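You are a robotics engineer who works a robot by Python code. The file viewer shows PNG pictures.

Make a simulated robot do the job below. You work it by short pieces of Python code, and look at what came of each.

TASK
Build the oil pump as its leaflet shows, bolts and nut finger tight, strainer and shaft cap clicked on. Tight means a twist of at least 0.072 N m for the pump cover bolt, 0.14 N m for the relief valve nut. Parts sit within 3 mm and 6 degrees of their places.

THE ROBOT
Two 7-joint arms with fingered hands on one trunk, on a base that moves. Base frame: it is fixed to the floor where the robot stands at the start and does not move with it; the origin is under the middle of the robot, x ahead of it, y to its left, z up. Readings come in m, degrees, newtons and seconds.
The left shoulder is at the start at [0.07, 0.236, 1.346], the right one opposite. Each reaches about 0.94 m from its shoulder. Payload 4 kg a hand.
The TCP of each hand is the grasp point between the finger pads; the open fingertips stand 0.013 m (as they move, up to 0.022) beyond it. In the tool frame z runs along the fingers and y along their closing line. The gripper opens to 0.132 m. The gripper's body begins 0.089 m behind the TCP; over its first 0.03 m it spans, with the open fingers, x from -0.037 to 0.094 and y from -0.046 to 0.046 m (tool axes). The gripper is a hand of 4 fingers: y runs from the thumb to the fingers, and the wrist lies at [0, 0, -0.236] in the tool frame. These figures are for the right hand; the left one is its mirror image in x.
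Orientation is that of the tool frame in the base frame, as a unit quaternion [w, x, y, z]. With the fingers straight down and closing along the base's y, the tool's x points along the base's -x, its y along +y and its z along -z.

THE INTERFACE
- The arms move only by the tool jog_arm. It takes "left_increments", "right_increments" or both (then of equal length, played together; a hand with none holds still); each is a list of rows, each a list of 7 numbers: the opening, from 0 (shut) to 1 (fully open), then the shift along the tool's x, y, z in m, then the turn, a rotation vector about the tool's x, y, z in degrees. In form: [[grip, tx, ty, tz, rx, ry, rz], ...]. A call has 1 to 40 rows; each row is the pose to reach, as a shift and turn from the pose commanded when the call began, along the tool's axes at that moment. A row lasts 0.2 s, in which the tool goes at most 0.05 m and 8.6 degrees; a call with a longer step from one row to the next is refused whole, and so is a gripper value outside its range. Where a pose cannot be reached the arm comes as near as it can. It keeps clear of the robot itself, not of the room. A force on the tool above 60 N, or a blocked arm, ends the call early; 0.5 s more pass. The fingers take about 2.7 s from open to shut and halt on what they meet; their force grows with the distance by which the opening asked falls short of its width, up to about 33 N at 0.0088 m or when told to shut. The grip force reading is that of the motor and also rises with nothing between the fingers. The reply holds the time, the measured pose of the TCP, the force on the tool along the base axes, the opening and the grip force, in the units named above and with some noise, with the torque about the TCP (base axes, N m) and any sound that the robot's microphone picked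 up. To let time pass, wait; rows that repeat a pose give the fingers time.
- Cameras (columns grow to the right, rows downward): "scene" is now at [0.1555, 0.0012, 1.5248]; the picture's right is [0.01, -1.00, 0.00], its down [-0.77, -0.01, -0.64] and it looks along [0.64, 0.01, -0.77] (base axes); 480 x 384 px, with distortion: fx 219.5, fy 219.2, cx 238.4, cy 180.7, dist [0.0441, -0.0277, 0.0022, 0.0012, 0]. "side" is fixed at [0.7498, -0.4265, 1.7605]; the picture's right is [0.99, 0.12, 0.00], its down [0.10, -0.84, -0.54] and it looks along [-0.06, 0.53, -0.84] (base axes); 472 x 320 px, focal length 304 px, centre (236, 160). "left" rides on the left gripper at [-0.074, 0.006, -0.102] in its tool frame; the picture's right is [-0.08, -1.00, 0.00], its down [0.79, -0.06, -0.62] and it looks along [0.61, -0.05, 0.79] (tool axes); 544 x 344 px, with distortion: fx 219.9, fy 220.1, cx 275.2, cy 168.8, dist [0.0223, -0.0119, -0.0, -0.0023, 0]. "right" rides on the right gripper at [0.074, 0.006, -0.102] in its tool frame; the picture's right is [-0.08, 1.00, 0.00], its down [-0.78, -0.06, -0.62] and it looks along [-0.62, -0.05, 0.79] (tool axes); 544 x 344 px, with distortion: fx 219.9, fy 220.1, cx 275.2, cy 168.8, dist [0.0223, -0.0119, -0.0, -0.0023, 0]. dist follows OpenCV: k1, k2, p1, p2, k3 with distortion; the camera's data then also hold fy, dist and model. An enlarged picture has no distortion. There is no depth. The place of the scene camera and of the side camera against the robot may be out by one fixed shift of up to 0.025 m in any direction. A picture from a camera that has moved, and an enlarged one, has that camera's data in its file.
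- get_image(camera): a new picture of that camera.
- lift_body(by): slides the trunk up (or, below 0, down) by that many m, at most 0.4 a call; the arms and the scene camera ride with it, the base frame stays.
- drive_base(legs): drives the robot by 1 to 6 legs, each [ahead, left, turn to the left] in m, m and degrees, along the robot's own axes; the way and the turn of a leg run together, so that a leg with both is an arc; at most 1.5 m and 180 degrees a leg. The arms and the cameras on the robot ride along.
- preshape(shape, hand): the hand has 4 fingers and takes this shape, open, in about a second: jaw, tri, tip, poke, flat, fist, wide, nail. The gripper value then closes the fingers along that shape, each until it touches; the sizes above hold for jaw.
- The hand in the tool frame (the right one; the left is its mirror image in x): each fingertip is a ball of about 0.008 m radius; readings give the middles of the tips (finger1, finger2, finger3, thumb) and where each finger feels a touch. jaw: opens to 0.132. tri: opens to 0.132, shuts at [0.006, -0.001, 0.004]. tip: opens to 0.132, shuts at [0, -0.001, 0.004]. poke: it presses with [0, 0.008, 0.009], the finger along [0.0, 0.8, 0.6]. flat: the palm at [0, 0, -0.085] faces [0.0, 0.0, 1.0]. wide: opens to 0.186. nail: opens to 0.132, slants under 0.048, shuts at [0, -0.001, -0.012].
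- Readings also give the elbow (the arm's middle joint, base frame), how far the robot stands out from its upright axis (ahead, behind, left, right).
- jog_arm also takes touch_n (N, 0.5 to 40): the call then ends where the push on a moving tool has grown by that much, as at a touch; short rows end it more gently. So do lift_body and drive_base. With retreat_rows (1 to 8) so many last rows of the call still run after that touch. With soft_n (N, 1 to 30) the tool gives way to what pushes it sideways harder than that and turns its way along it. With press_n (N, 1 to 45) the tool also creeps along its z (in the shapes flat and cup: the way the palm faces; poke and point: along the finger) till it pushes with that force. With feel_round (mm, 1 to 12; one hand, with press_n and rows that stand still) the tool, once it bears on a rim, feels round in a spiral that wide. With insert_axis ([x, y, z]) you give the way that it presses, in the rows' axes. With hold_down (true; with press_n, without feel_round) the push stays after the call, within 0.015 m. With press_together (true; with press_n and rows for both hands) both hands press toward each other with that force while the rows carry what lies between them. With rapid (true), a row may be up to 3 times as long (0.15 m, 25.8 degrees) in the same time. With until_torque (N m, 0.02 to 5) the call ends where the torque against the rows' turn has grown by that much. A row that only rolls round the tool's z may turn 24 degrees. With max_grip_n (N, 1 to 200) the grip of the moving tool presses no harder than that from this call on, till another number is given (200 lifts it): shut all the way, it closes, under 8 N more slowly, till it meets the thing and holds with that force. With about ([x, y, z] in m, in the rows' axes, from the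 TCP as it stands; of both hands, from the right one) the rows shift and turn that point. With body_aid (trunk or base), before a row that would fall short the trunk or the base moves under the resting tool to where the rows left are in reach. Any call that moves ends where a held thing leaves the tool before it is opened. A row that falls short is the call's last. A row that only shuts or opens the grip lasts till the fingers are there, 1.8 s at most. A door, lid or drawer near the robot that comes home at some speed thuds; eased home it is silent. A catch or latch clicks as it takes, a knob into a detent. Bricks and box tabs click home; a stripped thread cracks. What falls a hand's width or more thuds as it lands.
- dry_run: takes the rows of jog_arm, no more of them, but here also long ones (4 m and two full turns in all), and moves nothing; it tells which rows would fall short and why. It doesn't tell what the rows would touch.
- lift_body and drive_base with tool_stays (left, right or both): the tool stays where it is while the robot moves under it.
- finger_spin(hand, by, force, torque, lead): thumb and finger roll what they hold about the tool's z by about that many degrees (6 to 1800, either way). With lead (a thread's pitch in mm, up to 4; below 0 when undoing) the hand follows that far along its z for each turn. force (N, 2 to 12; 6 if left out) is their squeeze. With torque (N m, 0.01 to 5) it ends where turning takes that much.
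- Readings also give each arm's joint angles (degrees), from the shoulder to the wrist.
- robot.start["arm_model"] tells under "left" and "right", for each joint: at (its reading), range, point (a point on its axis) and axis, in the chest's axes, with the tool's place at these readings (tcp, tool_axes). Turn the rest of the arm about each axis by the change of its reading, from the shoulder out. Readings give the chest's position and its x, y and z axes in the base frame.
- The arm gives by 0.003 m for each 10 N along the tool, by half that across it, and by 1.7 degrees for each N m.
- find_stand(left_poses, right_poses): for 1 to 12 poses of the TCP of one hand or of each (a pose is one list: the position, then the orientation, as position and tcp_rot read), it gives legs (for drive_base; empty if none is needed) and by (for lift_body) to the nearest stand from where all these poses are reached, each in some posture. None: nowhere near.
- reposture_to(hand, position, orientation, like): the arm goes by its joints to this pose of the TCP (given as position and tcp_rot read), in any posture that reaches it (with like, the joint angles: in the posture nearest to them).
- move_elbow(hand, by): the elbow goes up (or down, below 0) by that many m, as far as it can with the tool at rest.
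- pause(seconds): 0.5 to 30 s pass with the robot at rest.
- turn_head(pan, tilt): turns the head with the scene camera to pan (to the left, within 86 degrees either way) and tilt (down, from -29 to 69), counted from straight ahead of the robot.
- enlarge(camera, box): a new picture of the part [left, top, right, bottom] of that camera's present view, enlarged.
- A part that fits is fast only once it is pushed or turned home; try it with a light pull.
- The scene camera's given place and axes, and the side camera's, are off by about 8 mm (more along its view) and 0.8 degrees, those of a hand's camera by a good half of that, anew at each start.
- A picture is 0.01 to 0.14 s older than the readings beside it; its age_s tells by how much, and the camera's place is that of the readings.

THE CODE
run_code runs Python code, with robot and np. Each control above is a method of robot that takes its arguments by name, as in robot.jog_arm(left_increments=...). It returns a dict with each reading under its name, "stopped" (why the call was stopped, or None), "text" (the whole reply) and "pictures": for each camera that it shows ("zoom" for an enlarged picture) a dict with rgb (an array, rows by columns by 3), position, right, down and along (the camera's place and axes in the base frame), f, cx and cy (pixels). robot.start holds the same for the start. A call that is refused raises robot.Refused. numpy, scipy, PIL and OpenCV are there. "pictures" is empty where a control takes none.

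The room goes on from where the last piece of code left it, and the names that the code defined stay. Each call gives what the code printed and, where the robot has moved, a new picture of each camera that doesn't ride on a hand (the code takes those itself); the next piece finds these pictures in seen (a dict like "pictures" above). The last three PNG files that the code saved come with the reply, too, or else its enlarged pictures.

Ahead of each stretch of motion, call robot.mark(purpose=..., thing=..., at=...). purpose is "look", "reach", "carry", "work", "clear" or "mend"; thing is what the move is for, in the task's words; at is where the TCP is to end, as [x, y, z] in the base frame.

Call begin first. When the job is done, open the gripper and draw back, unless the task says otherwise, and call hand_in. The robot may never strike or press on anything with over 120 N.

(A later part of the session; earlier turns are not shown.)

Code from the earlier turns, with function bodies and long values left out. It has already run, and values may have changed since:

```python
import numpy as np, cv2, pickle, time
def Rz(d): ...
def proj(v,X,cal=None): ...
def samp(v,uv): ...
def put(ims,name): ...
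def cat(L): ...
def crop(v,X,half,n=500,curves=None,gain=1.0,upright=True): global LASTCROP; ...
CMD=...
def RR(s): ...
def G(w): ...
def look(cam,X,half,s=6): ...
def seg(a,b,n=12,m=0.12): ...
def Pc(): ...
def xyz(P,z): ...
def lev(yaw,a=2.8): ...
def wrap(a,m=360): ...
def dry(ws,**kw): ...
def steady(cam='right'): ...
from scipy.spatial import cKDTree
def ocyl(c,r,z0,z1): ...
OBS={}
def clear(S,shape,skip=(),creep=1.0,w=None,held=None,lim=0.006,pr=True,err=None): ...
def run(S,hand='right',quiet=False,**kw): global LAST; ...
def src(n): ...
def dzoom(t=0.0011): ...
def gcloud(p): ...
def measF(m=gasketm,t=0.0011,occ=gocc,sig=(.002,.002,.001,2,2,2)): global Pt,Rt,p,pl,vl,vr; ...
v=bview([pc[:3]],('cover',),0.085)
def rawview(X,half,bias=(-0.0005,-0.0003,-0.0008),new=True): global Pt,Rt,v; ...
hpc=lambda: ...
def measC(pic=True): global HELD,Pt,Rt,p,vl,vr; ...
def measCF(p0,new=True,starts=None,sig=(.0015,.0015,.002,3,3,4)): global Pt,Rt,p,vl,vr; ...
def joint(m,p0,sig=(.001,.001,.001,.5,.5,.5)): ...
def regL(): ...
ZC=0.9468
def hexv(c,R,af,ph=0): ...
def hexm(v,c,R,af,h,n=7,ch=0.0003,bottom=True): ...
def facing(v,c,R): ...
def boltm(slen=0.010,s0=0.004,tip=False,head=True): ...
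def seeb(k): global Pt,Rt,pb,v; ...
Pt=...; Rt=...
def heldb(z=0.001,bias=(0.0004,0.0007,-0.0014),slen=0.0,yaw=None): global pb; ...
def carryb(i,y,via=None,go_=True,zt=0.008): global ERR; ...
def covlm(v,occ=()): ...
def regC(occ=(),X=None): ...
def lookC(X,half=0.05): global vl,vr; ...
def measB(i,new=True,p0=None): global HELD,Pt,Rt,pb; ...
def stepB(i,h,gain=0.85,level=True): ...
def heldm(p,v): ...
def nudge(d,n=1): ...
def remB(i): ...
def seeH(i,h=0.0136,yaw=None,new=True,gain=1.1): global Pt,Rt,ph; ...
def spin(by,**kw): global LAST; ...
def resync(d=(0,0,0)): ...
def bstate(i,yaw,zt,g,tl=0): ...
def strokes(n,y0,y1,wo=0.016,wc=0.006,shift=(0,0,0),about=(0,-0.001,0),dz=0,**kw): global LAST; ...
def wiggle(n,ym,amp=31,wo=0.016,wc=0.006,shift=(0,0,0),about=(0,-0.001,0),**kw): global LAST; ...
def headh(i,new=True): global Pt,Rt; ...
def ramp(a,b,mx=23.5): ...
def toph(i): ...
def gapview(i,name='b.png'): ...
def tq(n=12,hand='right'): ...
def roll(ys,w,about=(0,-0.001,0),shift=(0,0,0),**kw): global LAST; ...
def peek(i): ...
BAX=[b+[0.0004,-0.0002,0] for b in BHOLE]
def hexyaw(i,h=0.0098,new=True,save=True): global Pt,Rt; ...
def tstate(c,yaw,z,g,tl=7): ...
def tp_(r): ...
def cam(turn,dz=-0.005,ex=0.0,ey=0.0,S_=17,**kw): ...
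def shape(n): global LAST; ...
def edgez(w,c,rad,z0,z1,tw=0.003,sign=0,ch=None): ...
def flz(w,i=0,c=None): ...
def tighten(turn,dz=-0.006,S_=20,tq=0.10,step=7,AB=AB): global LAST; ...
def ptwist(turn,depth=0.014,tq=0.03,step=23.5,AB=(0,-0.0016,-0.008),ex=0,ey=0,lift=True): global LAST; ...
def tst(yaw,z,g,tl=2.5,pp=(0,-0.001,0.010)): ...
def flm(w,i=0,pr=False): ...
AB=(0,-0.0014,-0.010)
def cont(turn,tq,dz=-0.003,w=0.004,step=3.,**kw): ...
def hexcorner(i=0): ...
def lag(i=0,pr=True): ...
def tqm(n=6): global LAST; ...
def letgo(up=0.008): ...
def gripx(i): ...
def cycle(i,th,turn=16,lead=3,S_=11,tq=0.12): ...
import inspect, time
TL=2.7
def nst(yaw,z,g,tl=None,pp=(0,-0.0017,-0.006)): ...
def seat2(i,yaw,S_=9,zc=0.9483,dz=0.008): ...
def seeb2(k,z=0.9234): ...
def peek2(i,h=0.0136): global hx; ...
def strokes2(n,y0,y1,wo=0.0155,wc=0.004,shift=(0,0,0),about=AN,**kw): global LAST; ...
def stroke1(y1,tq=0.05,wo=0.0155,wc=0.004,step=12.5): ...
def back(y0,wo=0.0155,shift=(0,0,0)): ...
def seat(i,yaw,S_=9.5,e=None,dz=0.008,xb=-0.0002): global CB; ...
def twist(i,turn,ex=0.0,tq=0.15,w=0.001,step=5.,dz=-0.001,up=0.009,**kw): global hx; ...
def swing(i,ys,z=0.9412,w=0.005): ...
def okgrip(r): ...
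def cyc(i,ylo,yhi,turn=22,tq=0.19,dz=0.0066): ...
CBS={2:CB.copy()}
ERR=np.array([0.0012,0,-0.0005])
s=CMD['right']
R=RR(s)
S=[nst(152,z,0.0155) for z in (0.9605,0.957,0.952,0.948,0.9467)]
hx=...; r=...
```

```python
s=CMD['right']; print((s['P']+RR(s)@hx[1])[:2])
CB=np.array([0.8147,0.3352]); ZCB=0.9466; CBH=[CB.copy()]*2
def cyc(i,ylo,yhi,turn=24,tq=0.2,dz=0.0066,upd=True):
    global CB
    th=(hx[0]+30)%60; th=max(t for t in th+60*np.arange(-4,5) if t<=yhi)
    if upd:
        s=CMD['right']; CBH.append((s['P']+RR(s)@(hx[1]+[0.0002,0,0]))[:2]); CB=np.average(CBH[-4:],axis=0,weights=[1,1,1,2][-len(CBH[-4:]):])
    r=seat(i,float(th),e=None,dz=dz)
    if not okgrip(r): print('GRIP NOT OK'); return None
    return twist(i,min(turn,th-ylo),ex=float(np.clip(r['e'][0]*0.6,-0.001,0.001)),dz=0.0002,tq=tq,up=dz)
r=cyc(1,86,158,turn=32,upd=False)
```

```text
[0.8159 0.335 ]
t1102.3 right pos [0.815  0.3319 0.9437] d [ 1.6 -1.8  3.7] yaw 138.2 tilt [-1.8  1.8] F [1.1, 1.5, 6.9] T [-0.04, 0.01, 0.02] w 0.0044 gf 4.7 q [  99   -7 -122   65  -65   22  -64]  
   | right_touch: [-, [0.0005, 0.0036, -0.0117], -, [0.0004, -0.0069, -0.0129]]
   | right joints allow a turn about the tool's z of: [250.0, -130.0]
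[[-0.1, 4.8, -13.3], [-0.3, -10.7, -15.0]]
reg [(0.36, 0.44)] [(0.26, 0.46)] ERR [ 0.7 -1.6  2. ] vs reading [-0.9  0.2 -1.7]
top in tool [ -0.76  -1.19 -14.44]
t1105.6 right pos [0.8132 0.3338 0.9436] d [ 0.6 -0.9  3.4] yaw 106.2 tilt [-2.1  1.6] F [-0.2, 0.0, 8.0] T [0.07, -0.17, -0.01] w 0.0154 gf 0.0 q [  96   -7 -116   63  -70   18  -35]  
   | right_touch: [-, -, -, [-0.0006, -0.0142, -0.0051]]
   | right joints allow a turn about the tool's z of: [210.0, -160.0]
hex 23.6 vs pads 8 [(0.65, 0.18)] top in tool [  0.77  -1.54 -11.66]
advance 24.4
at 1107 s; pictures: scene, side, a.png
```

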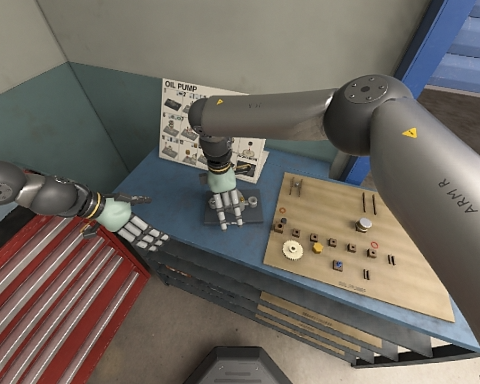

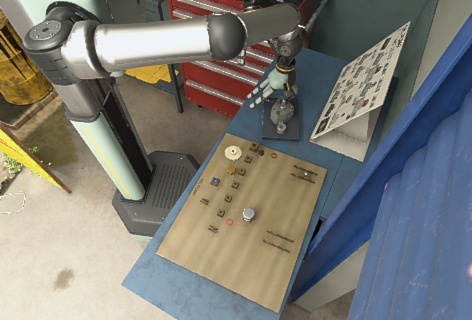

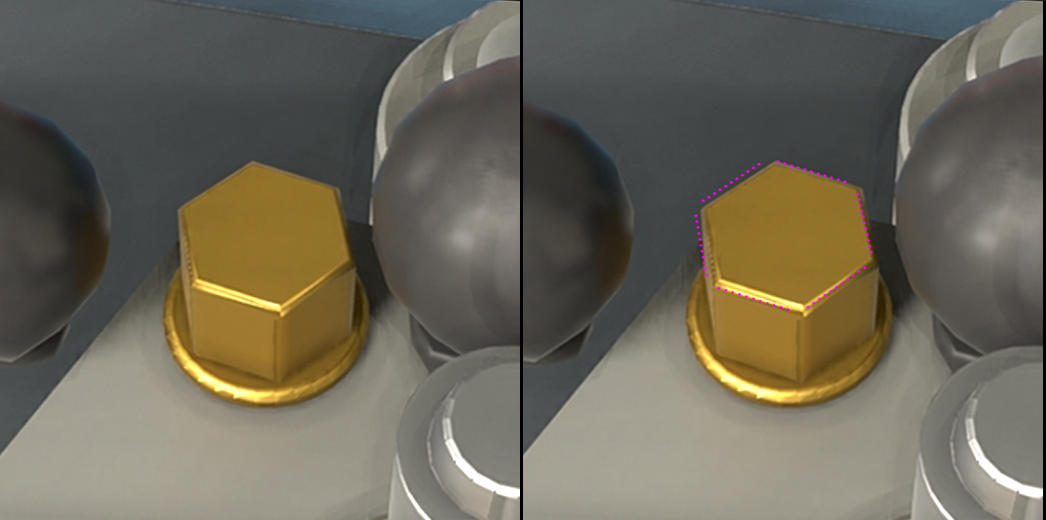

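```python
for k in range(2):
    r=cyc(1,86,160,turn=30)
    if r is None or r['stopped']: break
```

```text
t1109.5 right pos [0.8139 0.334  0.9417] d [ 1.  -0.1  1.7] yaw 113.5 tilt [-0.9  2.2] F [1.2, 1.2, 7.3] T [-0.01, 0.03, 0.01] w 0.0048 gf 5.3 q [  96   -6 -117   64  -69   19  -42]  
   | right_touch: [-, [-0.0003, 0.004, -0.0121], -, [0.0002, -0.0079, -0.0119]]
   | right joints allow a turn about the tool's z of: [220.0, -150.0]
[[-0.7, 6.0, -14.2], [0.5, -10.4, -14.7]]
reg [(0.17, 0.42)] [(0.15, 0.56)] ERR [ 0.4 -0.   0.2] vs reading [-0.6  0.1 -1.5]
top in tool [  0.69  -0.64 -16.19]
t1123.8 right pos [0.814  0.3343 0.9436] d [ 1.  -0.1  3.4] yaw 86.2 tilt [-0.9  2.1] F [1.7, -1.6, 10.5] T [0.01, -0.25, -0.06] w 0.0167 gf 0.0 q [  94   -5 -112   62  -74   15  -18]  
   | right_touch: [-, -, -, [0.0003, -0.0131, -0.0044]]
   | right joints allow a turn about the tool's z of: [190.0, -180.0]
hex 3.6 vs pads 8 [(0.61, 0.4)] top in tool [ -0.93  -1.24 -11.08]
advance 20.0
t1130.1 right pos [0.8138 0.3304 0.9421] d [-0.  -2.9  2.1] yaw 153.6 tilt [-2.5  0.9] F [-0.7, -0.2, 3.9] T [0.1, -0.02, 0.02] w 0.0041 gf 4.9 q [ 102   -9 -127   68  -60   25  -75]  
   | right joints allow a turn about the tool's z of: [260.0, -110.0]
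[[-0.3, 6.8, -13.5], [-0.3, -9.8, -15.4]]
reg [(0.32, 0.43)] [(0.28, 0.46)] ERR [-0.7 -1.7  0.9] vs reading [-0.7  1.2 -1.2]
top in tool [  0.47  -2.09 -15.6 ]
t1173.7 right pos [0.8133 0.3326 0.9425] d [-0.6 -0.7  2.3] yaw 145.4 tilt [-2.3  1.2] F [-0.3, -0.2, 3.6] T [0.17, 0.02, 0.06] w 0.0021 gf 10.0 q [ 101   -8 -125   67  -62   24  -68] STOP: stopped in row 3 (right hand): the torque grew by the amount asked; the commanded pose is now the measured one
   | right_touch: [-, [-0.0007, 0.0029, -0.0121], -, [-0.0001, -0.007, -0.0124]]
   | right joints allow a turn about the tool's z of: [250.0, -120.0]
   | stopped in row 3 (right hand): the torque grew by the amount asked; the commanded pose is now the measured one
t1176.3 right pos [0.8138 0.3329 0.9488] d [-0.1 -0.4  1.5] yaw 145.3 tilt [-2.3  1.2] F [0.5, 0.5, 0.7] T [0.02, -0.03, 0.0] w 0.0156 gf 0.1 q [ 102   -8 -125   68  -62   24  -68]  
   | right joints allow a turn about the tool's z of: [250.0, -120.0]
hex 55.9 vs pads 0 [(0.48, 0.42)] top in tool [ 0.22 -2.27 -9.22]
advance 7.7
at 1176 s; pictures: scene, side, a.png
```

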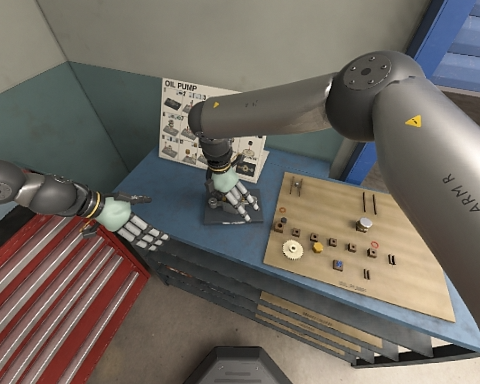

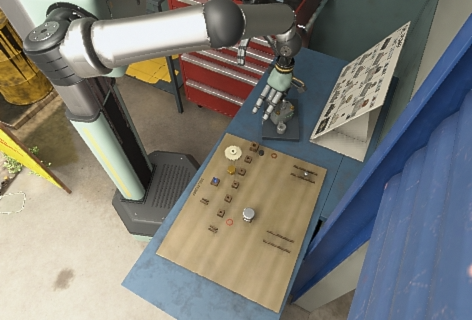

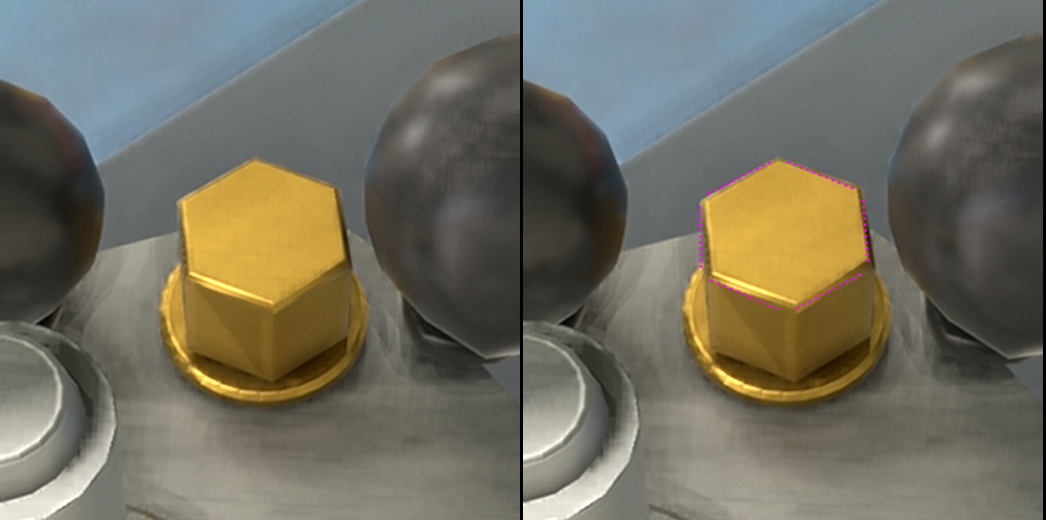

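```python
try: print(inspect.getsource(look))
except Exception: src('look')
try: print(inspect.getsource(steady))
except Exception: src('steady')
```

```text
at 1176 s; pictures: none, as the robot has not moved
```

```python
def cyc(i,ylo,yhi,turn=24,tq=0.26,dz=0.0066,upd=True,th=None):
    global CB
    if th is None: th=(hx[0]+30)%60; th=float(max(t for t in th+60*np.arange(-4,5) if t<=yhi))
    if upd:
        s=CMD['right']; CBH.append((s['P']+RR(s)@(hx[1]+[0.0002,0,0]))[:2]); CB=np.average(CBH[-4:],axis=0,weights=[1,1,1,2][-len(CBH[-4:]):])
    zc=ZCB; y0=CMD['right']['yaw']; n=max(1,int(np.ceil(abs(th-y0)/8.3))); z0=CMD['right']['P'][2]
    S=[nst(y0+(th-y0)*f,z0+(zc-z0)*f,0.015) for f in np.linspace(0,1,n+1)[1:]]
    S+=[nst(th,z,g) for z,g in ((zc,0.008),(zc-0.0003,0.004),(zc-0.001,0.004),(zc-dz*0.45,0.004),(zc-dz*0.8,0.004),(zc-dz,0.004),(zc-dz,0.004))]
    r=run(S,max_grip_n=9.5); tp_(r); f=np.array(r['right_fingertips']); F=r['right_ft_force']
    if r['stopped'] or abs(f[1][2]-f[3][2]-0.0012)>0.0028 or f[1][2]<-0.0155 or r['right_grip_width']<0.003 or not 1.5<F[2]<14: print('GRIP NOT OK'); return None
    return twist(i,min(turn,th-ylo),dz=0.0002+max(0,F[2]-7)*0.0003,tq=tq,up=dz)
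r=cyc(1,86,160,turn=26)
if r is not None and not r['stopped']: r=cyc(1,86,160,turn=24)
```

```text
t1179.2 right pos [0.8143 0.3324 0.9432] d [ 0.3 -1.1  3.2] yaw 146.1 tilt [-2.   1.2] F [1.8, 1.2, 4.4] T [-0.12, 0.03, -0.04] w 0.0045 gf 5.6 q [ 101   -8 -125   67  -62   24  -69]  
   | right_touch: [-, [0.0004, 0.0031, -0.012], -, [-0.0008, -0.0055, -0.012]]
   | right joints allow a turn about the tool's z of: [250.0, -120.0]
[[-0.1, 6.0, -13.1], [-0.1, -10.6, -14.5]]
t1181.7 right pos [0.8124 0.3325 0.9443] d [-1.2 -1.4  4.1] yaw 119.9 tilt [-2.   1.4] F [-0.1, 0.4, 7.0] T [0.03, -0.04, 0.03] w 0.0154 gf 0.1 q [  98   -7 -120   65  -67   21  -46]  
   | right_touch: [-, [0.001, 0.0095, -0.0037], -, [0.0023, -0.0133, -0.0044]]
   | right joints allow a turn about the tool's z of: [230.0, -140.0]
hex 42.2 vs pads 12 [(0.64, 0.22)] top in tool [ -1.    -1.33 -10.78]
advance 13.6
t1186.4 right pos [0.8145 0.3333 0.9434] d [ 1.1 -0.7  3.4] yaw 132.2 tilt [-1.9  1.7] F [-0.3, -0.7, 7.7] T [-0.08, -0.01, 0.0] w 0.0048 gf 3.9 q [  99   -7 -122   65  -65   23  -58]  
   | right_touch: [-, [0.0004, 0.0044, -0.0105], -, [0.0, -0.0053, -0.0109]]
   | right joints allow a turn about the tool's z of: [240.0, -130.0]
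[[-0.1, 6.9, -13.5], [0.2, -10.0, -15.9]]
t1189.0 right pos [0.8126 0.3318 0.9433] d [-0.5 -2.7  2.9] yaw 108.5 tilt [-1.6  1.7] F [0.2, 0.8, 6.9] T [0.01, -0.12, -0.02] w 0.0159 gf 0.0 q [  96   -6 -117   64  -70   18  -37]  
   | right_touch: [-, -, -, [-0.0003, -0.0128, -0.0054]]
   | right joints allow a turn about the tool's z of: [220.0, -160.0]
hex 31.2 vs pads 13 [(0.64, 0.2)] top in tool [  0.2   -2.21 -10.9 ]
advance 11.0
at 1190 s; pictures: scene, side, a.png
```

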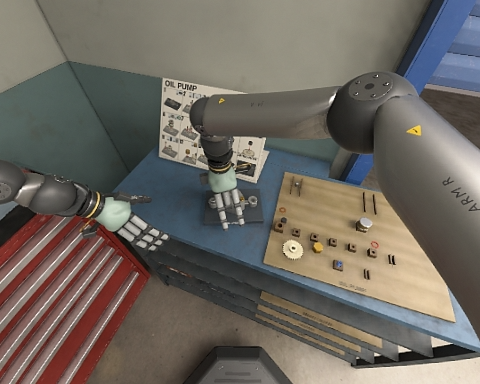

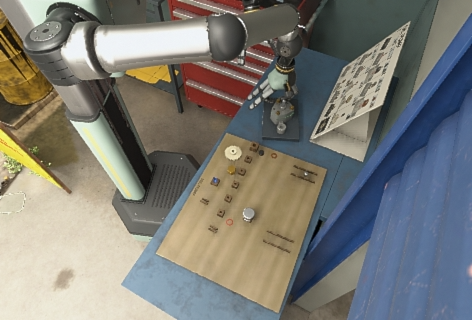

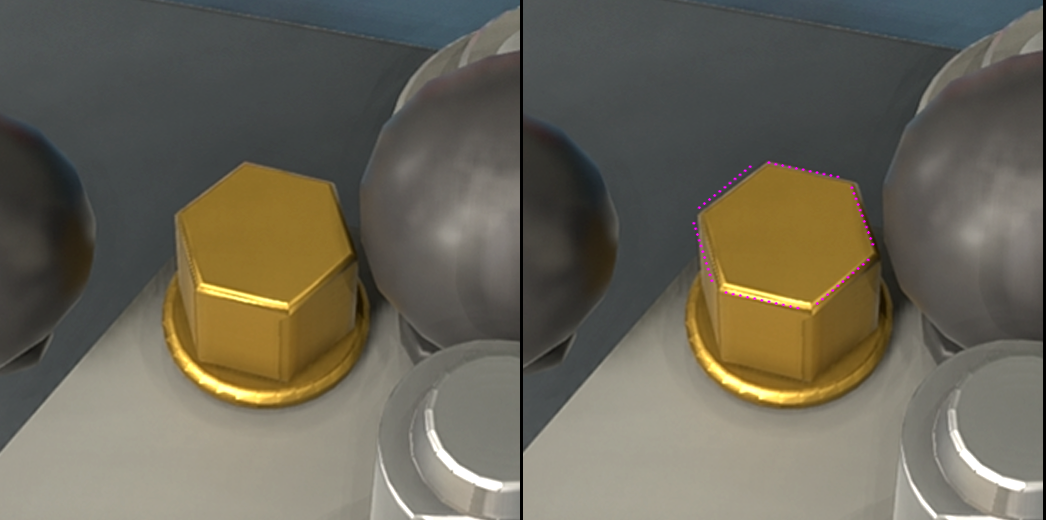

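```python
r=cyc(1,86,160,turn=24,tq=0.12,dz=0.0056)
```

```text
t1193.3 right pos [0.8141 0.3341 0.9439] d [ 0.5 -0.2  2.9] yaw 121.2 tilt [-1.4  2.1] F [0.0, -1.3, 3.0] T [-0.01, 0.03, 0.01] w 0.0053 gf 6.3 q [  98   -7 -119   64  -68   21  -49]  
   | right joints allow a turn about the tool's z of: [230.0, -140.0]
[[-0.2, 8.0, -13.2], [-0.6, -10.5, -15.3]]
t1195.9 right pos [0.8142 0.3349 0.9431] d [0.8 0.1 1.9] yaw 97.2 tilt [-1.3  2. ] F [0.8, 1.1, 6.5] T [0.01, -0.09, -0.02] w 0.0153 gf 0.0 q [  95   -6 -114   62  -72   17  -28]  
   | right joints allow a turn about the tool's z of: [200.0, -170.0]
hex 27.5 vs pads 20 [(0.62, 0.36)] top in tool [  1.05  -1.34 -10.75]
advance 3.7
at 1197 s; pictures: scene, side, a.png
```

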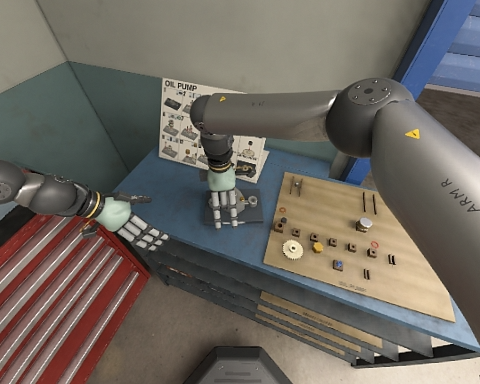

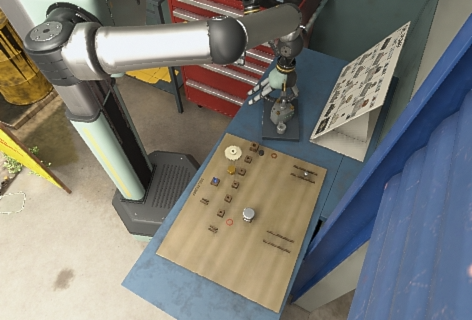

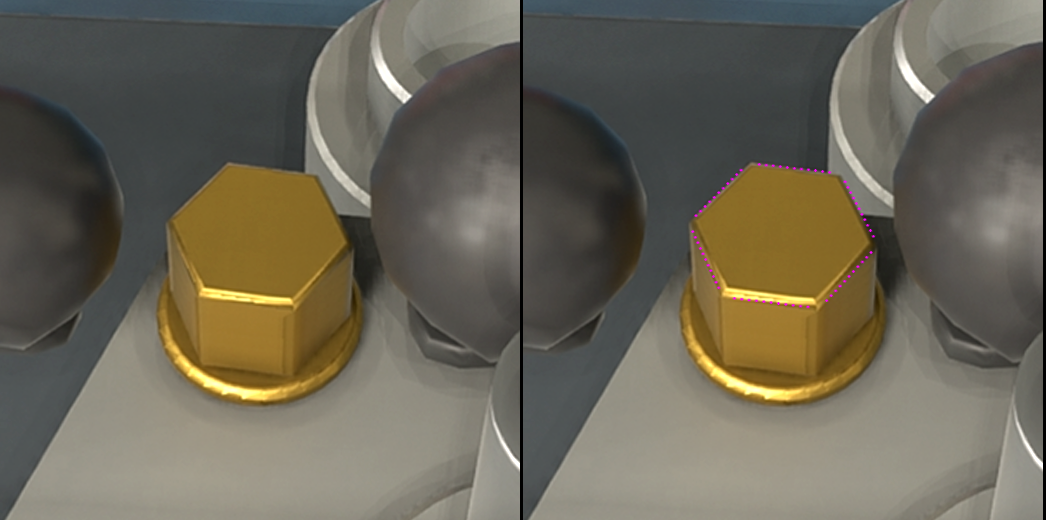

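```python
r=cyc(1,86,160,turn=20,tq=0.09,dz=0.0056)
```

```text
t1201.1 right pos [0.8146 0.3335 0.9433] d [ 1.  -0.4  2.3] yaw 117.6 tilt [-1.1  2.3] F [-0.4, 0.2, 3.3] T [0.02, 0.0, 0.02] w 0.0055 gf 4.8 q [  98   -6 -119   64  -67   22  -45]  
   | right joints allow a turn about the tool's z of: [230.0, -150.0]
[[0.1, 8.1, -12.8], [-0.3, -10.9, -15.1]]
t1203.9 right pos [0.8139 0.3323 0.9432] d [ 0.4 -2.1  2. ] yaw 97.7 tilt [-1.2  2.3] F [0.5, -0.2, 5.0] T [0.0, -0.05, 0.0] w 0.0157 gf 0.1 q [  96   -6 -115   63  -71   18  -28]  
   | right joints allow a turn about the tool's z of: [210.0, -170.0]
hex 18.2 vs pads 11 [(0.61, 0.19)] top in tool [ -0.67  -2.21 -10.22]
advance 9.3
at 1205 s; pictures: scene, side, a.png
```

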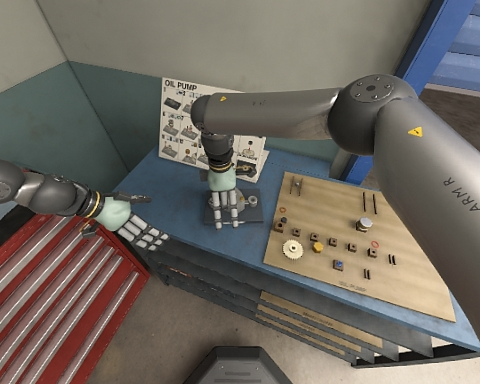

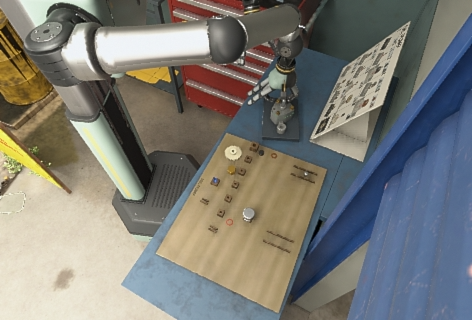

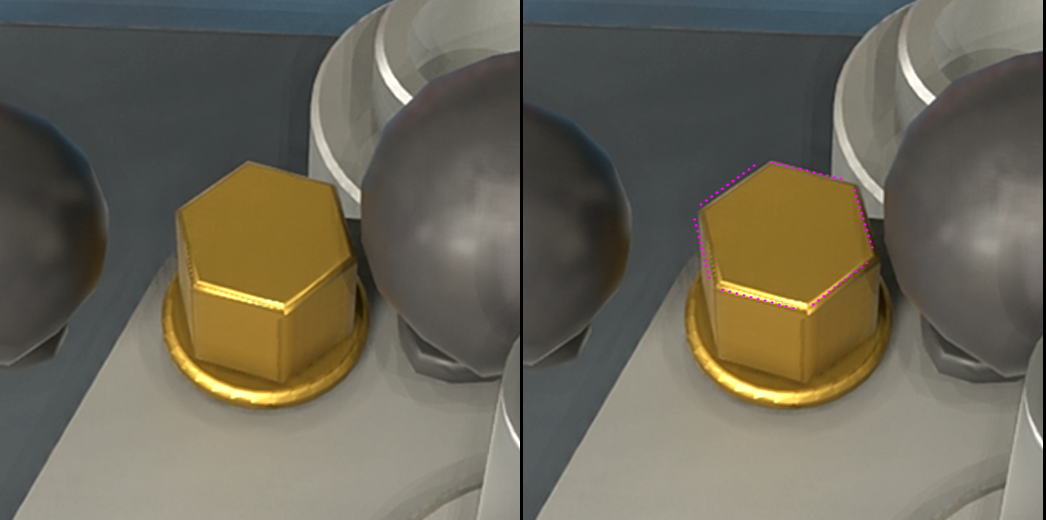

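```python
def twist(i,turn,ex=0.0,tq=0.15,w=0.0,step=5.,dz=-0.001,up=0.009,S_=10,hold=0):
    global hx
    y=CMD['right']['yaw']; n=int(np.ceil(turn/step)); ys=[y-1]+list(y-np.linspace(1,turn,n+1)[1:]); R=RR(CMD['right']); h0=hx[0]; ys+=[ys[-1]-0.5*(k+1) for k in range(hold)]
    r=roll(ys+[ys[-1]],[w]*len(ys)+[0.015],about=AB,shift=R[:,0]*ex+[0,0,dz],max_grip_n=S_,**({'until_torque':tq} if tq else {}))
    if r['stopped']:
        CMD['right']['P'][2]=r['right_position'][2]-0.0005; letgo(ZCB+0.0007-CMD['right']['P'][2])
    else:
        s=CMD['right']; run([dict(s,P=s['P']+[0,0,up*f]) for f in (0.55,1)],quiet=True)
    hx=hexyaw(i,h=0.0096); a=wrap(h0-hx[0]-15,60)+15; ADV[i]+=a; print('advance %.1f total %.0f'%(a,ADV[i])); return r
ADV={0:0.,1:112.,2:98.}
def cyc(i,ylo,yhi,turn=24,tq=0.26,dz=0.0066,upd=True,th=None,S_=10,hold=0,dz2=0.0002,w=0.001):
    global CB
    if th is None: th=(hx[0]+30)%60; th=float(max(t for t in th+60*np.arange(-4,5) if t<=yhi))
    if upd:
        s=CMD['right']; CBH.append((s['P']+RR(s)@(hx[1]+[0.0002,0,0]))[:2]); CB=np.average(CBH[-4:],axis=0,weights=[1,1,1,2][-len(CBH[-4:]):])
    zc=ZCB; y0=CMD['right']['yaw']; n=max(1,int(np.ceil(abs(th-y0)/8.3))); z0=CMD['right']['P'][2]
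    S=[nst(y0+(th-y0)*f,z0+(zc-z0)*f,0.015) for f in np.linspace(0,1,n+1)[1:]]
    S+=[nst(th,z,g) for z,g in ((zc,0.008),(zc-0.0003,0.004),(zc-0.001,0.004),(zc-dz*0.45,0.004),(zc-dz*0.8,0.004),(zc-dz,0.004),(zc-dz,0.004))]
    r=run(S,max_grip_n=9.5); tp_(r); f=np.array(r['right_fingertips']); F=r['right_ft_force']
    if r['stopped'] or abs(f[1][2]-f[3][2]-0.0012)>0.0028 or f[1][2]<-0.0158 or r['right_grip_width']<0.003 or not 1.0<F[2]<16: print('GRIP NOT OK'); return None
    return twist(i,min(turn,th-ylo),dz=dz2,tq=tq,up=dz-dz2,S_=S_,hold=hold,w=w)
r=cyc(1,84,160,turn=24,tq=None,dz=0.0072,S_=13,dz2=-0.001,w=0.0,hold=1)
```

```text
t1208.2 right pos [0.8126 0.3332 0.9417] d [-1.1 -1.3  2.3] yaw 108.5 tilt [-1.1  2.5] F [0.8, 0.6, 4.7] T [-0.07, 0.0, 0.0] w 0.0048 gf 5.4 q [  97   -6 -117   64  -69   20  -37]  
   | right joints allow a turn about the tool's z of: [220.0, -160.0]
[[-0.6, 6.1, -13.9], [0.0, -9.7, -15.8]]
t1210.9 right pos [0.8143 0.3327 0.9442] d [ 0.7 -2.4  5.8] yaw 83.8 tilt [-0.8  2.1] F [1.9, 0.2, 7.8] T [0.03, -0.16, -0.02] w 0.0163 gf 0.0 q [  94   -5 -112   62  -73   15  -16]  
   | right_touch: [-, -, -, [-0.0017, -0.0134, -0.006]]
   | right joints allow a turn about the tool's z of: [190.0, -180.0]
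hex 7.3 vs pads 14 [(0.56, 0.24)] top in tool [ -0.25  -2.29 -11.32]
advance 10.9 total 123
at 1212 s; pictures: scene, side, a.png
```

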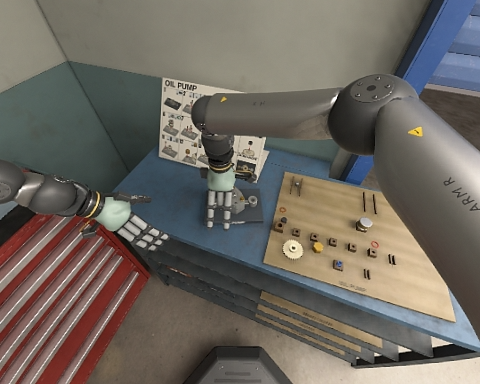

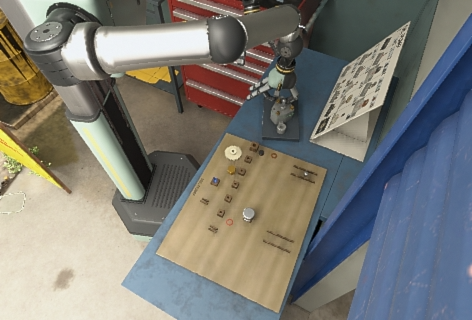

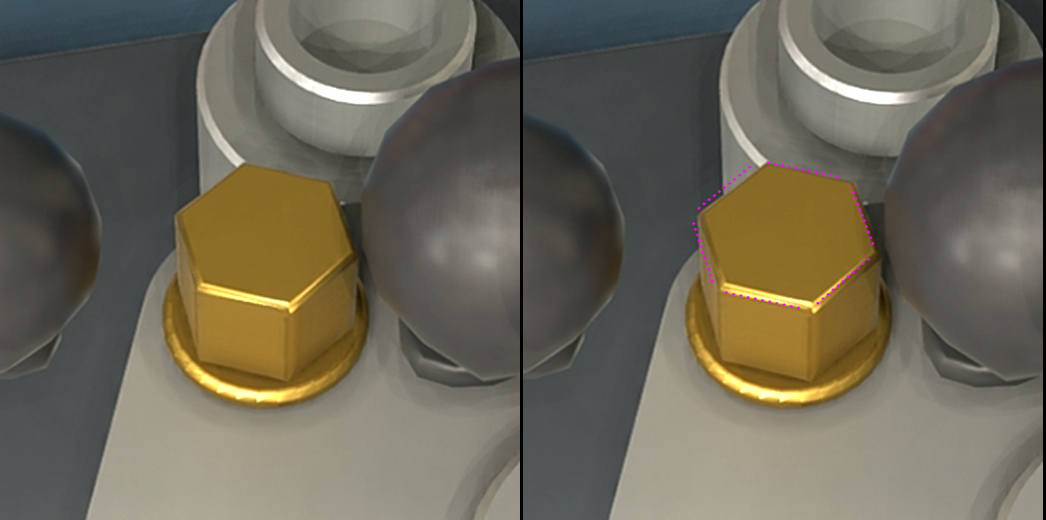

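```python
r=cyc(1,84,160,turn=32,tq=None,dz=0.0072,S_=13,dz2=-0.001,w=0.0,hold=0)
```

```text
t1216.7 right pos [0.8165 0.3319 0.9433] d [ 1.3 -1.2  3.9] yaw 157.3 tilt [-2.6  1.1] F [-0.6, -0.2, 6.9] T [0.01, 0.04, 0.01] w 0.005 gf 4.7 q [ 102  -10 -128   67  -60   26  -79]  
   | right_touch: [-, [0.0004, 0.0043, -0.012], -, [0.0002, -0.0059, -0.0123]]
   | right joints allow a turn about the tool's z of: [260.0, -110.0]
[[-0.4, 6.7, -13.1], [-0.3, -10.1, -15.6]]
t1219.7 right pos [0.8142 0.3316 0.9431] d [-0.4 -2.   4.7] yaw 125.6 tilt [-2.7  0.6] F [0.5, 0.8, 9.1] T [0.03, -0.07, 0.04] w 0.0159 gf 0.1 q [  98   -7 -120   65  -67   20  -51]  
   | right joints allow a turn about the tool's z of: [230.0, -140.0]
hex 49.5 vs pads 14 [(0.55, 0.33)] top in tool [ -0.62  -1.25 -11.48]
advance 17.7 total 141
at 1221 s; pictures: scene, side, a.png
```

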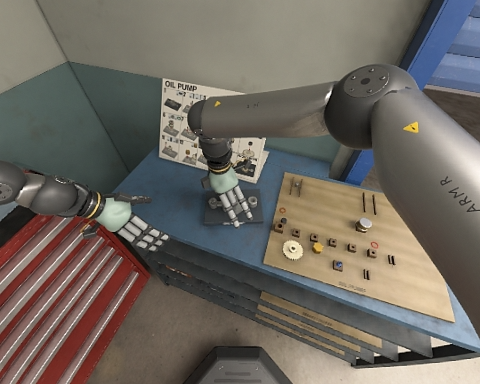

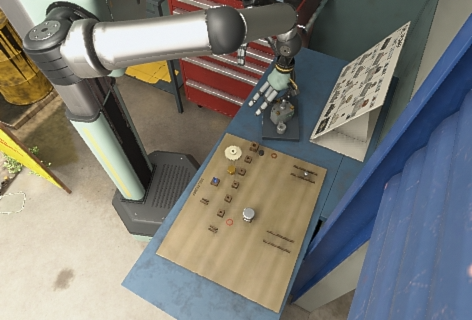

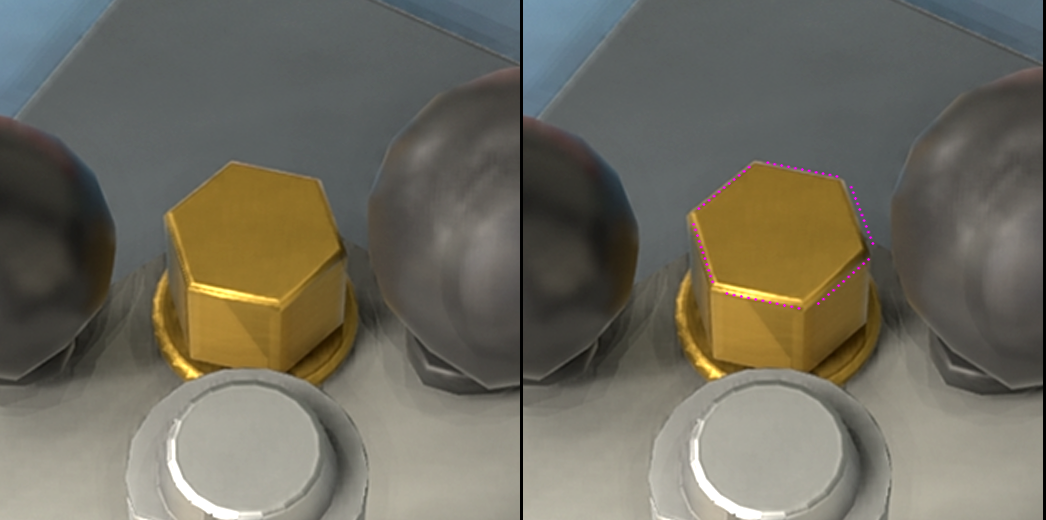

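```python
r=cyc(1,84,160,turn=22,tq=0.085,dz=0.0056,S_=10.5,dz2=0.0002,w=0.001,hold=1); e=peek2(1,0.0094)
```

```text
t1224.3 right pos [0.8139 0.3315 0.943 ] d [-0.6 -1.9  2. ] yaw 139.6 tilt [-2.   1.6] F [0.1, 0.2, 3.2] T [-0.03, 0.02, -0.01] w 0.005 gf 4.7 q [ 100   -8 -123   66  -64   23  -64]  
   | right_touch: [-, [-0.0006, 0.0039, -0.0114], -, [0.0003, -0.006, -0.013]]
   | right joints allow a turn about the tool's z of: [250.0, -120.0]
[[-0.3, 6.8, -12.4], [0.2, -11.2, -15.1]]
t1227.9 right pos [0.8132 0.334  0.9449] d [-1.   0.1  3.7] yaw 117.3 tilt [-1.9  1.7] F [0.0, 0.2, 6.9] T [0.04, -0.05, 0.0] w 0.0149 gf 0.0 q [  97   -7 -118   64  -69   20  -45]  
   | right joints allow a turn about the tool's z of: [220.0, -150.0]
hex 36.6 vs pads 10 [(0.65, 0.28)] top in tool [ -0.76  -1.43 -10.18]
advance 12.9 total 154
reg [(0.35, 0.17)] [(0.35, 0.31)] ERR [-1.4 -0.7 -0.3] vs reading [-1.  -0.2 -1.5]
top in tool [ 0.34 -1.72 -9.95] flange [ 0.41  0.4   0.41 -0.08  0.49 -0.22 12.28]
at 1229 s; pictures: scene, side, a.png
```

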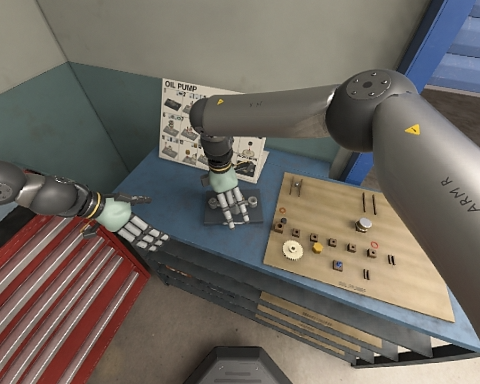

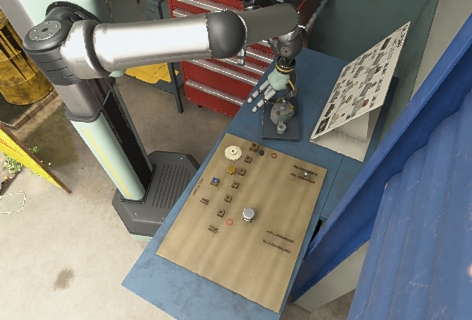

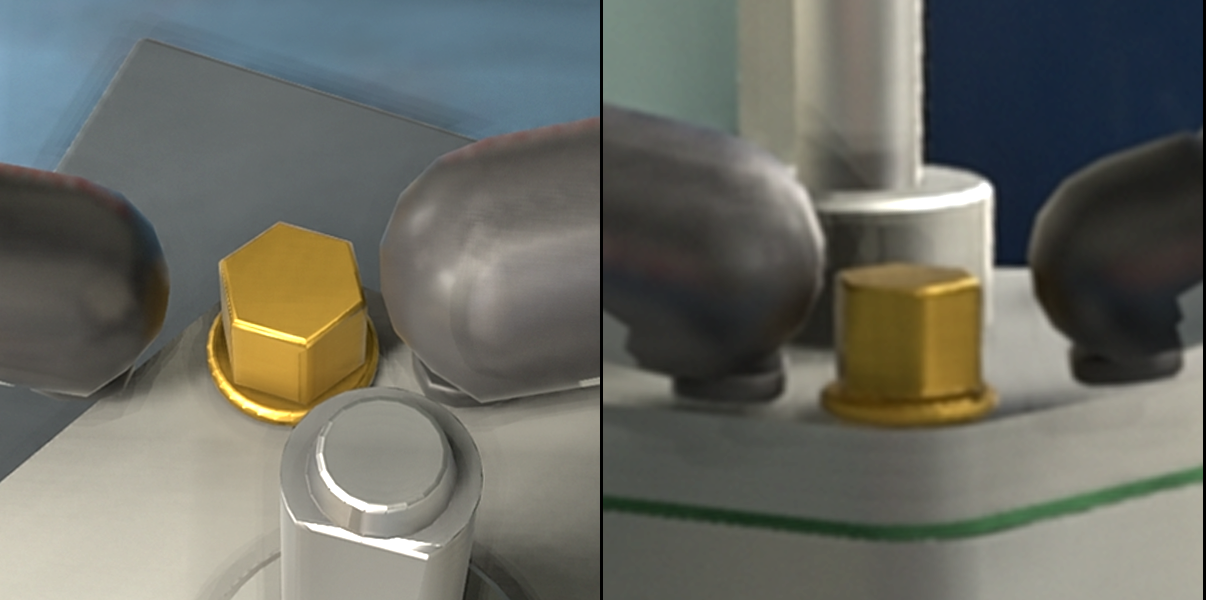

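```python
import functools
_tw=twist
def twist(i,turn,**kw): return _tw(i,turn,step=STEP,**kw)
STEP=12.5
r=cyc(1,84,160,turn=25,tq=0.10,dz=0.0056,S_=10.5,dz2=0.0002,w=0.001,hold=0)
```

```text
t1231.9 right pos [0.8152 0.3326 0.9435] d [ 1.  -1.5  2.5] yaw 126.9 tilt [-1.6  2.1] F [-0.2, -0.5, 3.7] T [0.04, 0.0, -0.04] w 0.0052 gf 5.1 q [  98   -7 -120   64  -67   22  -54]  
   | right_touch: [-, [0.0, 0.0051, -0.0115], -, [0.0005, -0.0055, -0.0121]]
   | right joints allow a turn about the tool's z of: [230.0, -140.0]
[[0.0, 8.3, -12.8], [0.4, -10.2, -15.2]]
t1233.4 right pos [0.8152 0.3341 0.9455] d [ 1.2 -0.5  4.3] yaw 103.2 tilt [-1.5  2. ] F [0.3, -0.2, 3.4] T [0.01, -0.03, 0.0] w 0.0126 gf 0.0 q [  95   -6 -115   62  -71   18  -34] STOP: stopped in row 4 (right hand): the torque grew by the amount asked; the commanded pose is now the measured one
   | right_touch: [-, -, -, [-0.0019, -0.0112, -0.0048]]
   | right joints allow a turn about the tool's z of: [210.0, -160.0]
   | stopped in row 4 (right hand): the torque grew by the amount asked; the commanded pose is now the measured one
t1234.3 right pos [0.8141 0.3345 0.9461] d [ 0.1 -0.1 -1.2] yaw 103.2 tilt [-1.5  2.2] F [-0.9, -0.8, 0.5] T [-0.01, 0.03, -0.02] w 0.0148 gf 0.1 q [  96   -6 -115   62  -72   18  -33]  
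   | right joints allow a turn about the tool's z of: [210.0, -160.0]
hex 28.5 vs pads 15 [(0.68, 0.14)] top in tool [  0.65  -0.65 -11.83]
advance 8.1 total 162
at 1235 s; pictures: scene, side, a.png
```

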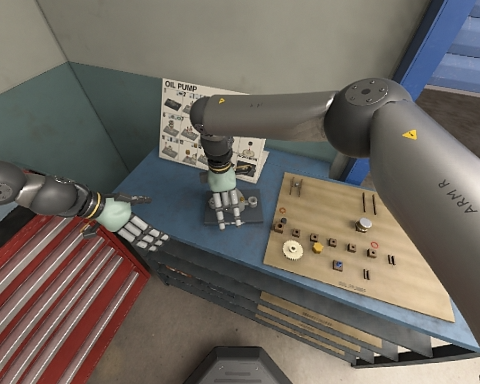

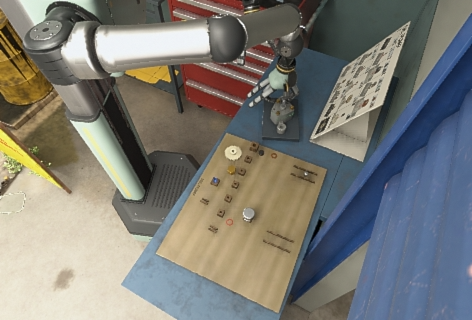

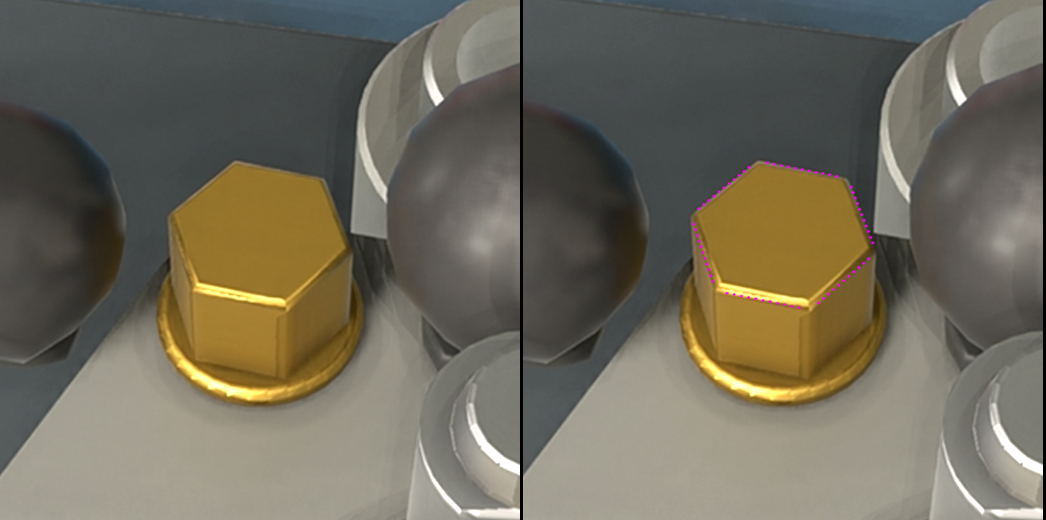

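```python
print(CMD['right'],hx,ADV,CBS)
OBS['bB']=cKDTree(ocyl(BAX[1],0.0065,ZC,ZC+0.0096)); CBS[1]=CB.copy()
def hop(i,yaw,cb,zend,mid):
    global CB,ERR
    P=Pc(); y0=CMD['right']['yaw']; CB=np.array(cb); g=nst(yaw,zend,0.017); ym=(y0+yaw)/2
    S=dry([dict(P=xyz(P,0.985),b=0.012,g=G(0.017)),dict(P=np.array(mid),yaw=ym,tilt=lev(ym,TL),b=0.02),dict(P=xyz(g['P'],0.992),yaw=yaw+0.04*(y0-yaw),tilt=g['tilt'],b=0.015),dict(P=g['P'],yaw=yaw,tilt=g['tilt'])],v=0.04,acc=0.012)
    ERR=np.array([0.001,-0.0005,-0.0005]); o=clear(S,'nail',creep=0.6,lim=0.008,skip=('gask2','midplate','dowels'))
    return S,[k for k,(d,j) in o.items() if d<0.004 and 2<j<len(S)-1]
S,bad=hop(2,65,CBS[2],0.9595,[0.808,0.305,1.0]); print(bad)
```

```text
{'P': array([0.814 , 0.3346, 0.9473]), 'yaw': 103.18321416543257, 'tilt': array([-1.6097,  2.1677, -0.    ]), 'g': 0.11363636363636363} (np.float64(28.45574337053366), array([ 0.0007, -0.0007, -0.0118])) {0: 0.0, 1: np.float64(161.71177537875468), 2: 98.0} {2: array([0.8171, 0.2792])}
10 every row is in reach
clearance: bB/finger 0.2 @0.2, bB/thumb 1.4 @0.2, covr/thumb 2.9 @0.2, covr/finger 5.0 @0.2, bC/thumb 7.1 @10.0 | rows 10
[]
at 1235 s; pictures: scene, side
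```

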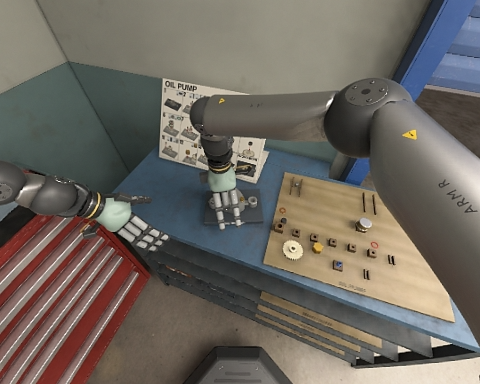

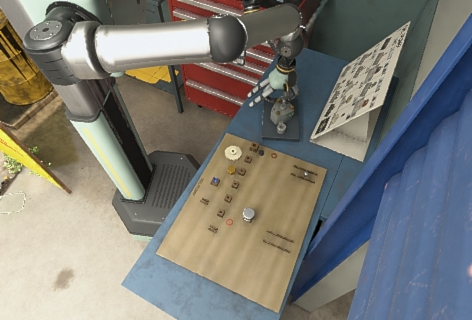

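```python
robot.mark(purpose='work',thing='pump cover bolt 3',at=[0.818,0.279,0.943])
r=run(S); hx=hexyaw(2,0.0095)
s=CMD['right']; cb=(s['P']+RR(s)@hx[1])[:2]; print(cb,CB); CB=(cb*0.6+CB*0.4); CBH=[CB.copy()]*2; ZCB=0.9462
r=run([nst(65,z,0.0155) for z in (0.9575,0.953,0.9485,ZCB)],touch_n=4); hx=hexyaw(2,0.0095)
```

```text
t1237.0 right pos [0.8171 0.2786 0.9567] d [ 1.8 -1.4 -2.8] yaw 65.1 tilt [1.  2.7] F [0.2, 0.3, -0.8] T [0.0, -0.02, 0.01] w 0.0163 gf 0.1 q [  98    5 -114   73  -70   16    4]  
   | right joints allow a turn about the tool's z of: [170.0, -200.0]
hex 47.6 vs pads 13 [(0.71, 0.23)] top in tool [ 0.44 -1.66 -1.18]
[0.8167 0.2789] [0.8171 0.2792]
t1238.0 right pos [0.8168 0.2777 0.9463] d [ 1.7 -2.1  0.1] yaw 65.1 tilt [1.1 2.6] F [0.3, 0.2, 3.7] T [0.01, -0.07, -0.03] w 0.0159 gf 0.1 q [  96    5 -114   73  -69   15    4]  
   | right joints allow a turn about the tool's z of: [170.0, -200.0]
hex 45.2 vs pads 10 [(0.59, 0.37)] top in tool [ -2.23  -1.32 -11.57]
at 1238 s; pictures: scene, side, a.png
```

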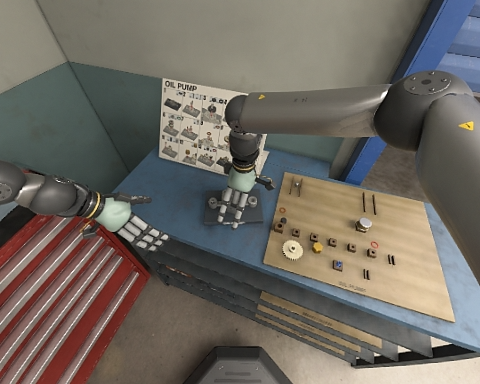

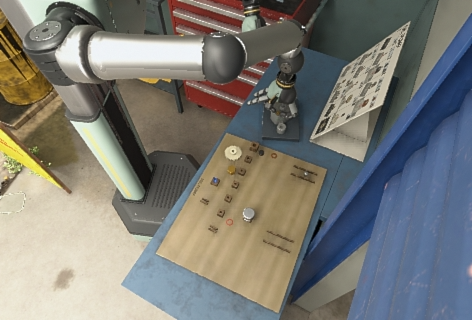

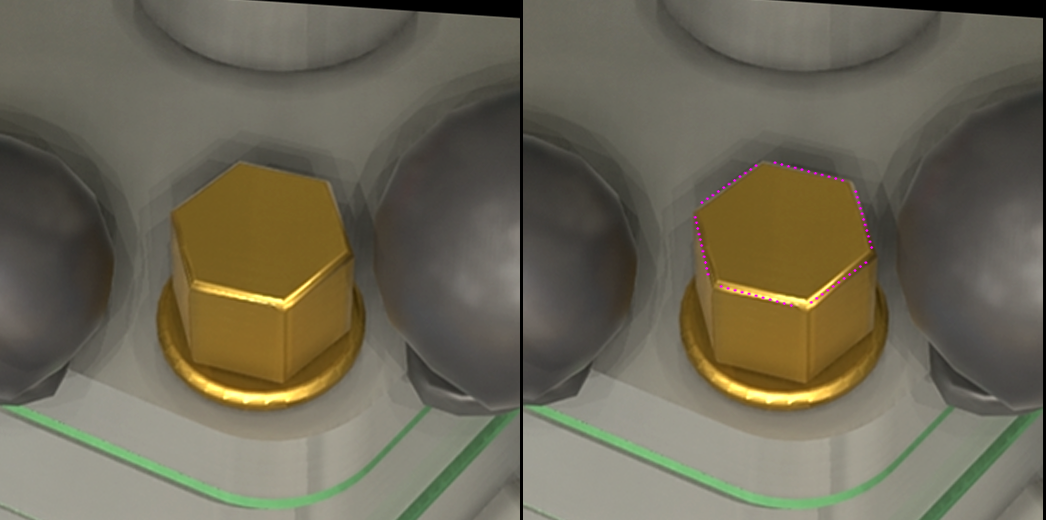

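```python
ims=[]; hx3=hx
for i in (0,1):
    h=hexyaw(i,0.0094,save=False); c=Pt+Rt@h[1]; Vt=hexv(c-[0,0,.0002],Rz(h[0]),0.0100)
    ims.append(crop(v,c-[0,0,.003],0.016,520,[cat([seg(Vt[k],Vt[k+1],11,.12) for k in range(6)])],gain=1.2))
put(ims,'a.png'); hx=hx3
```

```text
hex 53.2 vs pads 18 [(0.76, 0.23)] top in tool [-49.77 -31.72 -12.82]
hex 35.2 vs pads 0 [(0.36, 0.31)] top in tool [-51.25  26.46 -10.06]
at 1238 s; pictures: a.png
```

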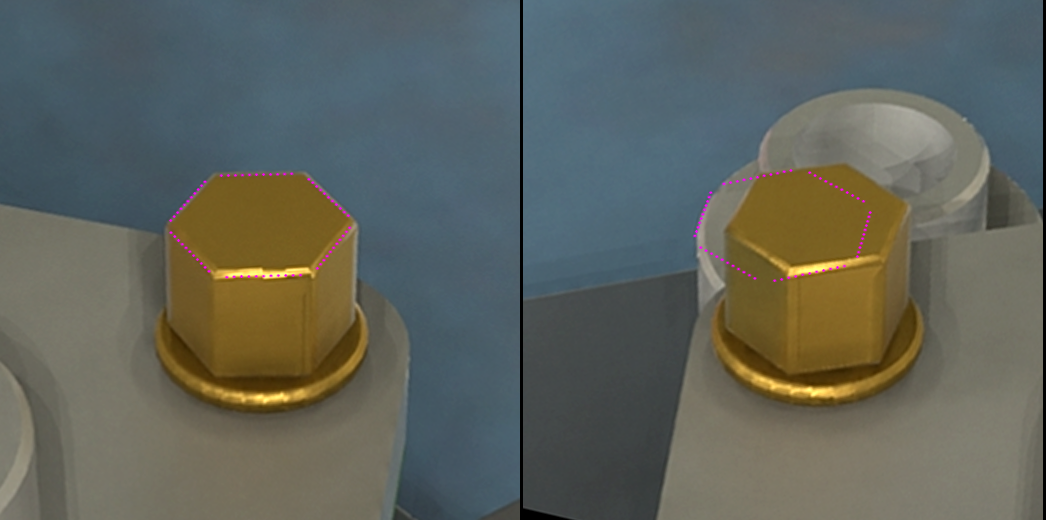

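```python
def heads():
    steady(); out=[]
    for i in range(3):
        w=look('right',BAX[i]+[0,0,0.008],0.016); out.append(w)
    return out
def hexfit(w,i,p0):
    def mh(p,v):
        c=BAX[i]+[p[0],p[1],0.0094]; Vt=hexv(c-[0,0,.0002],Rz(p[2]),0.0098); return cat([seg(Vt[k],Vt[k+1],15,.12) for k in range(6)])
    return mh
H0=heads(); r=robot.pause(seconds=20); LAST=r; H1=heads()
import cv2
from scipy.optimize import least_squares
def topview(w,i,c,h=0.0094,n=240,half=0.0075):
    a=np.linspace(-half,half,n); X=np.stack([c[0]+a[None,:]+0*a[:,None],c[1]-a[:,None]+0*a[None,:],np.full((n,n),ZC+h)],-1)
    return samp(w,proj(w,X)).astype(np.float32)
def centre(w,i,h=0.0094):
    im=topview(w,i,BAX[i],h,240,0.012); return im
put([np.uint8(np.clip(centre(w,i),0,255)) for H in (H0,H1) for i,w in enumerate(H)],'a.png')
print([np.round(H0[i]['pos0']-H1[i]['pos0'],5) for i in range(3)])
```

```text
[array([0., 0., 0.]), array([0., 0., 0.]), array([0., 0., 0.])]
at 1258 s; pictures: scene, side, a.png
```

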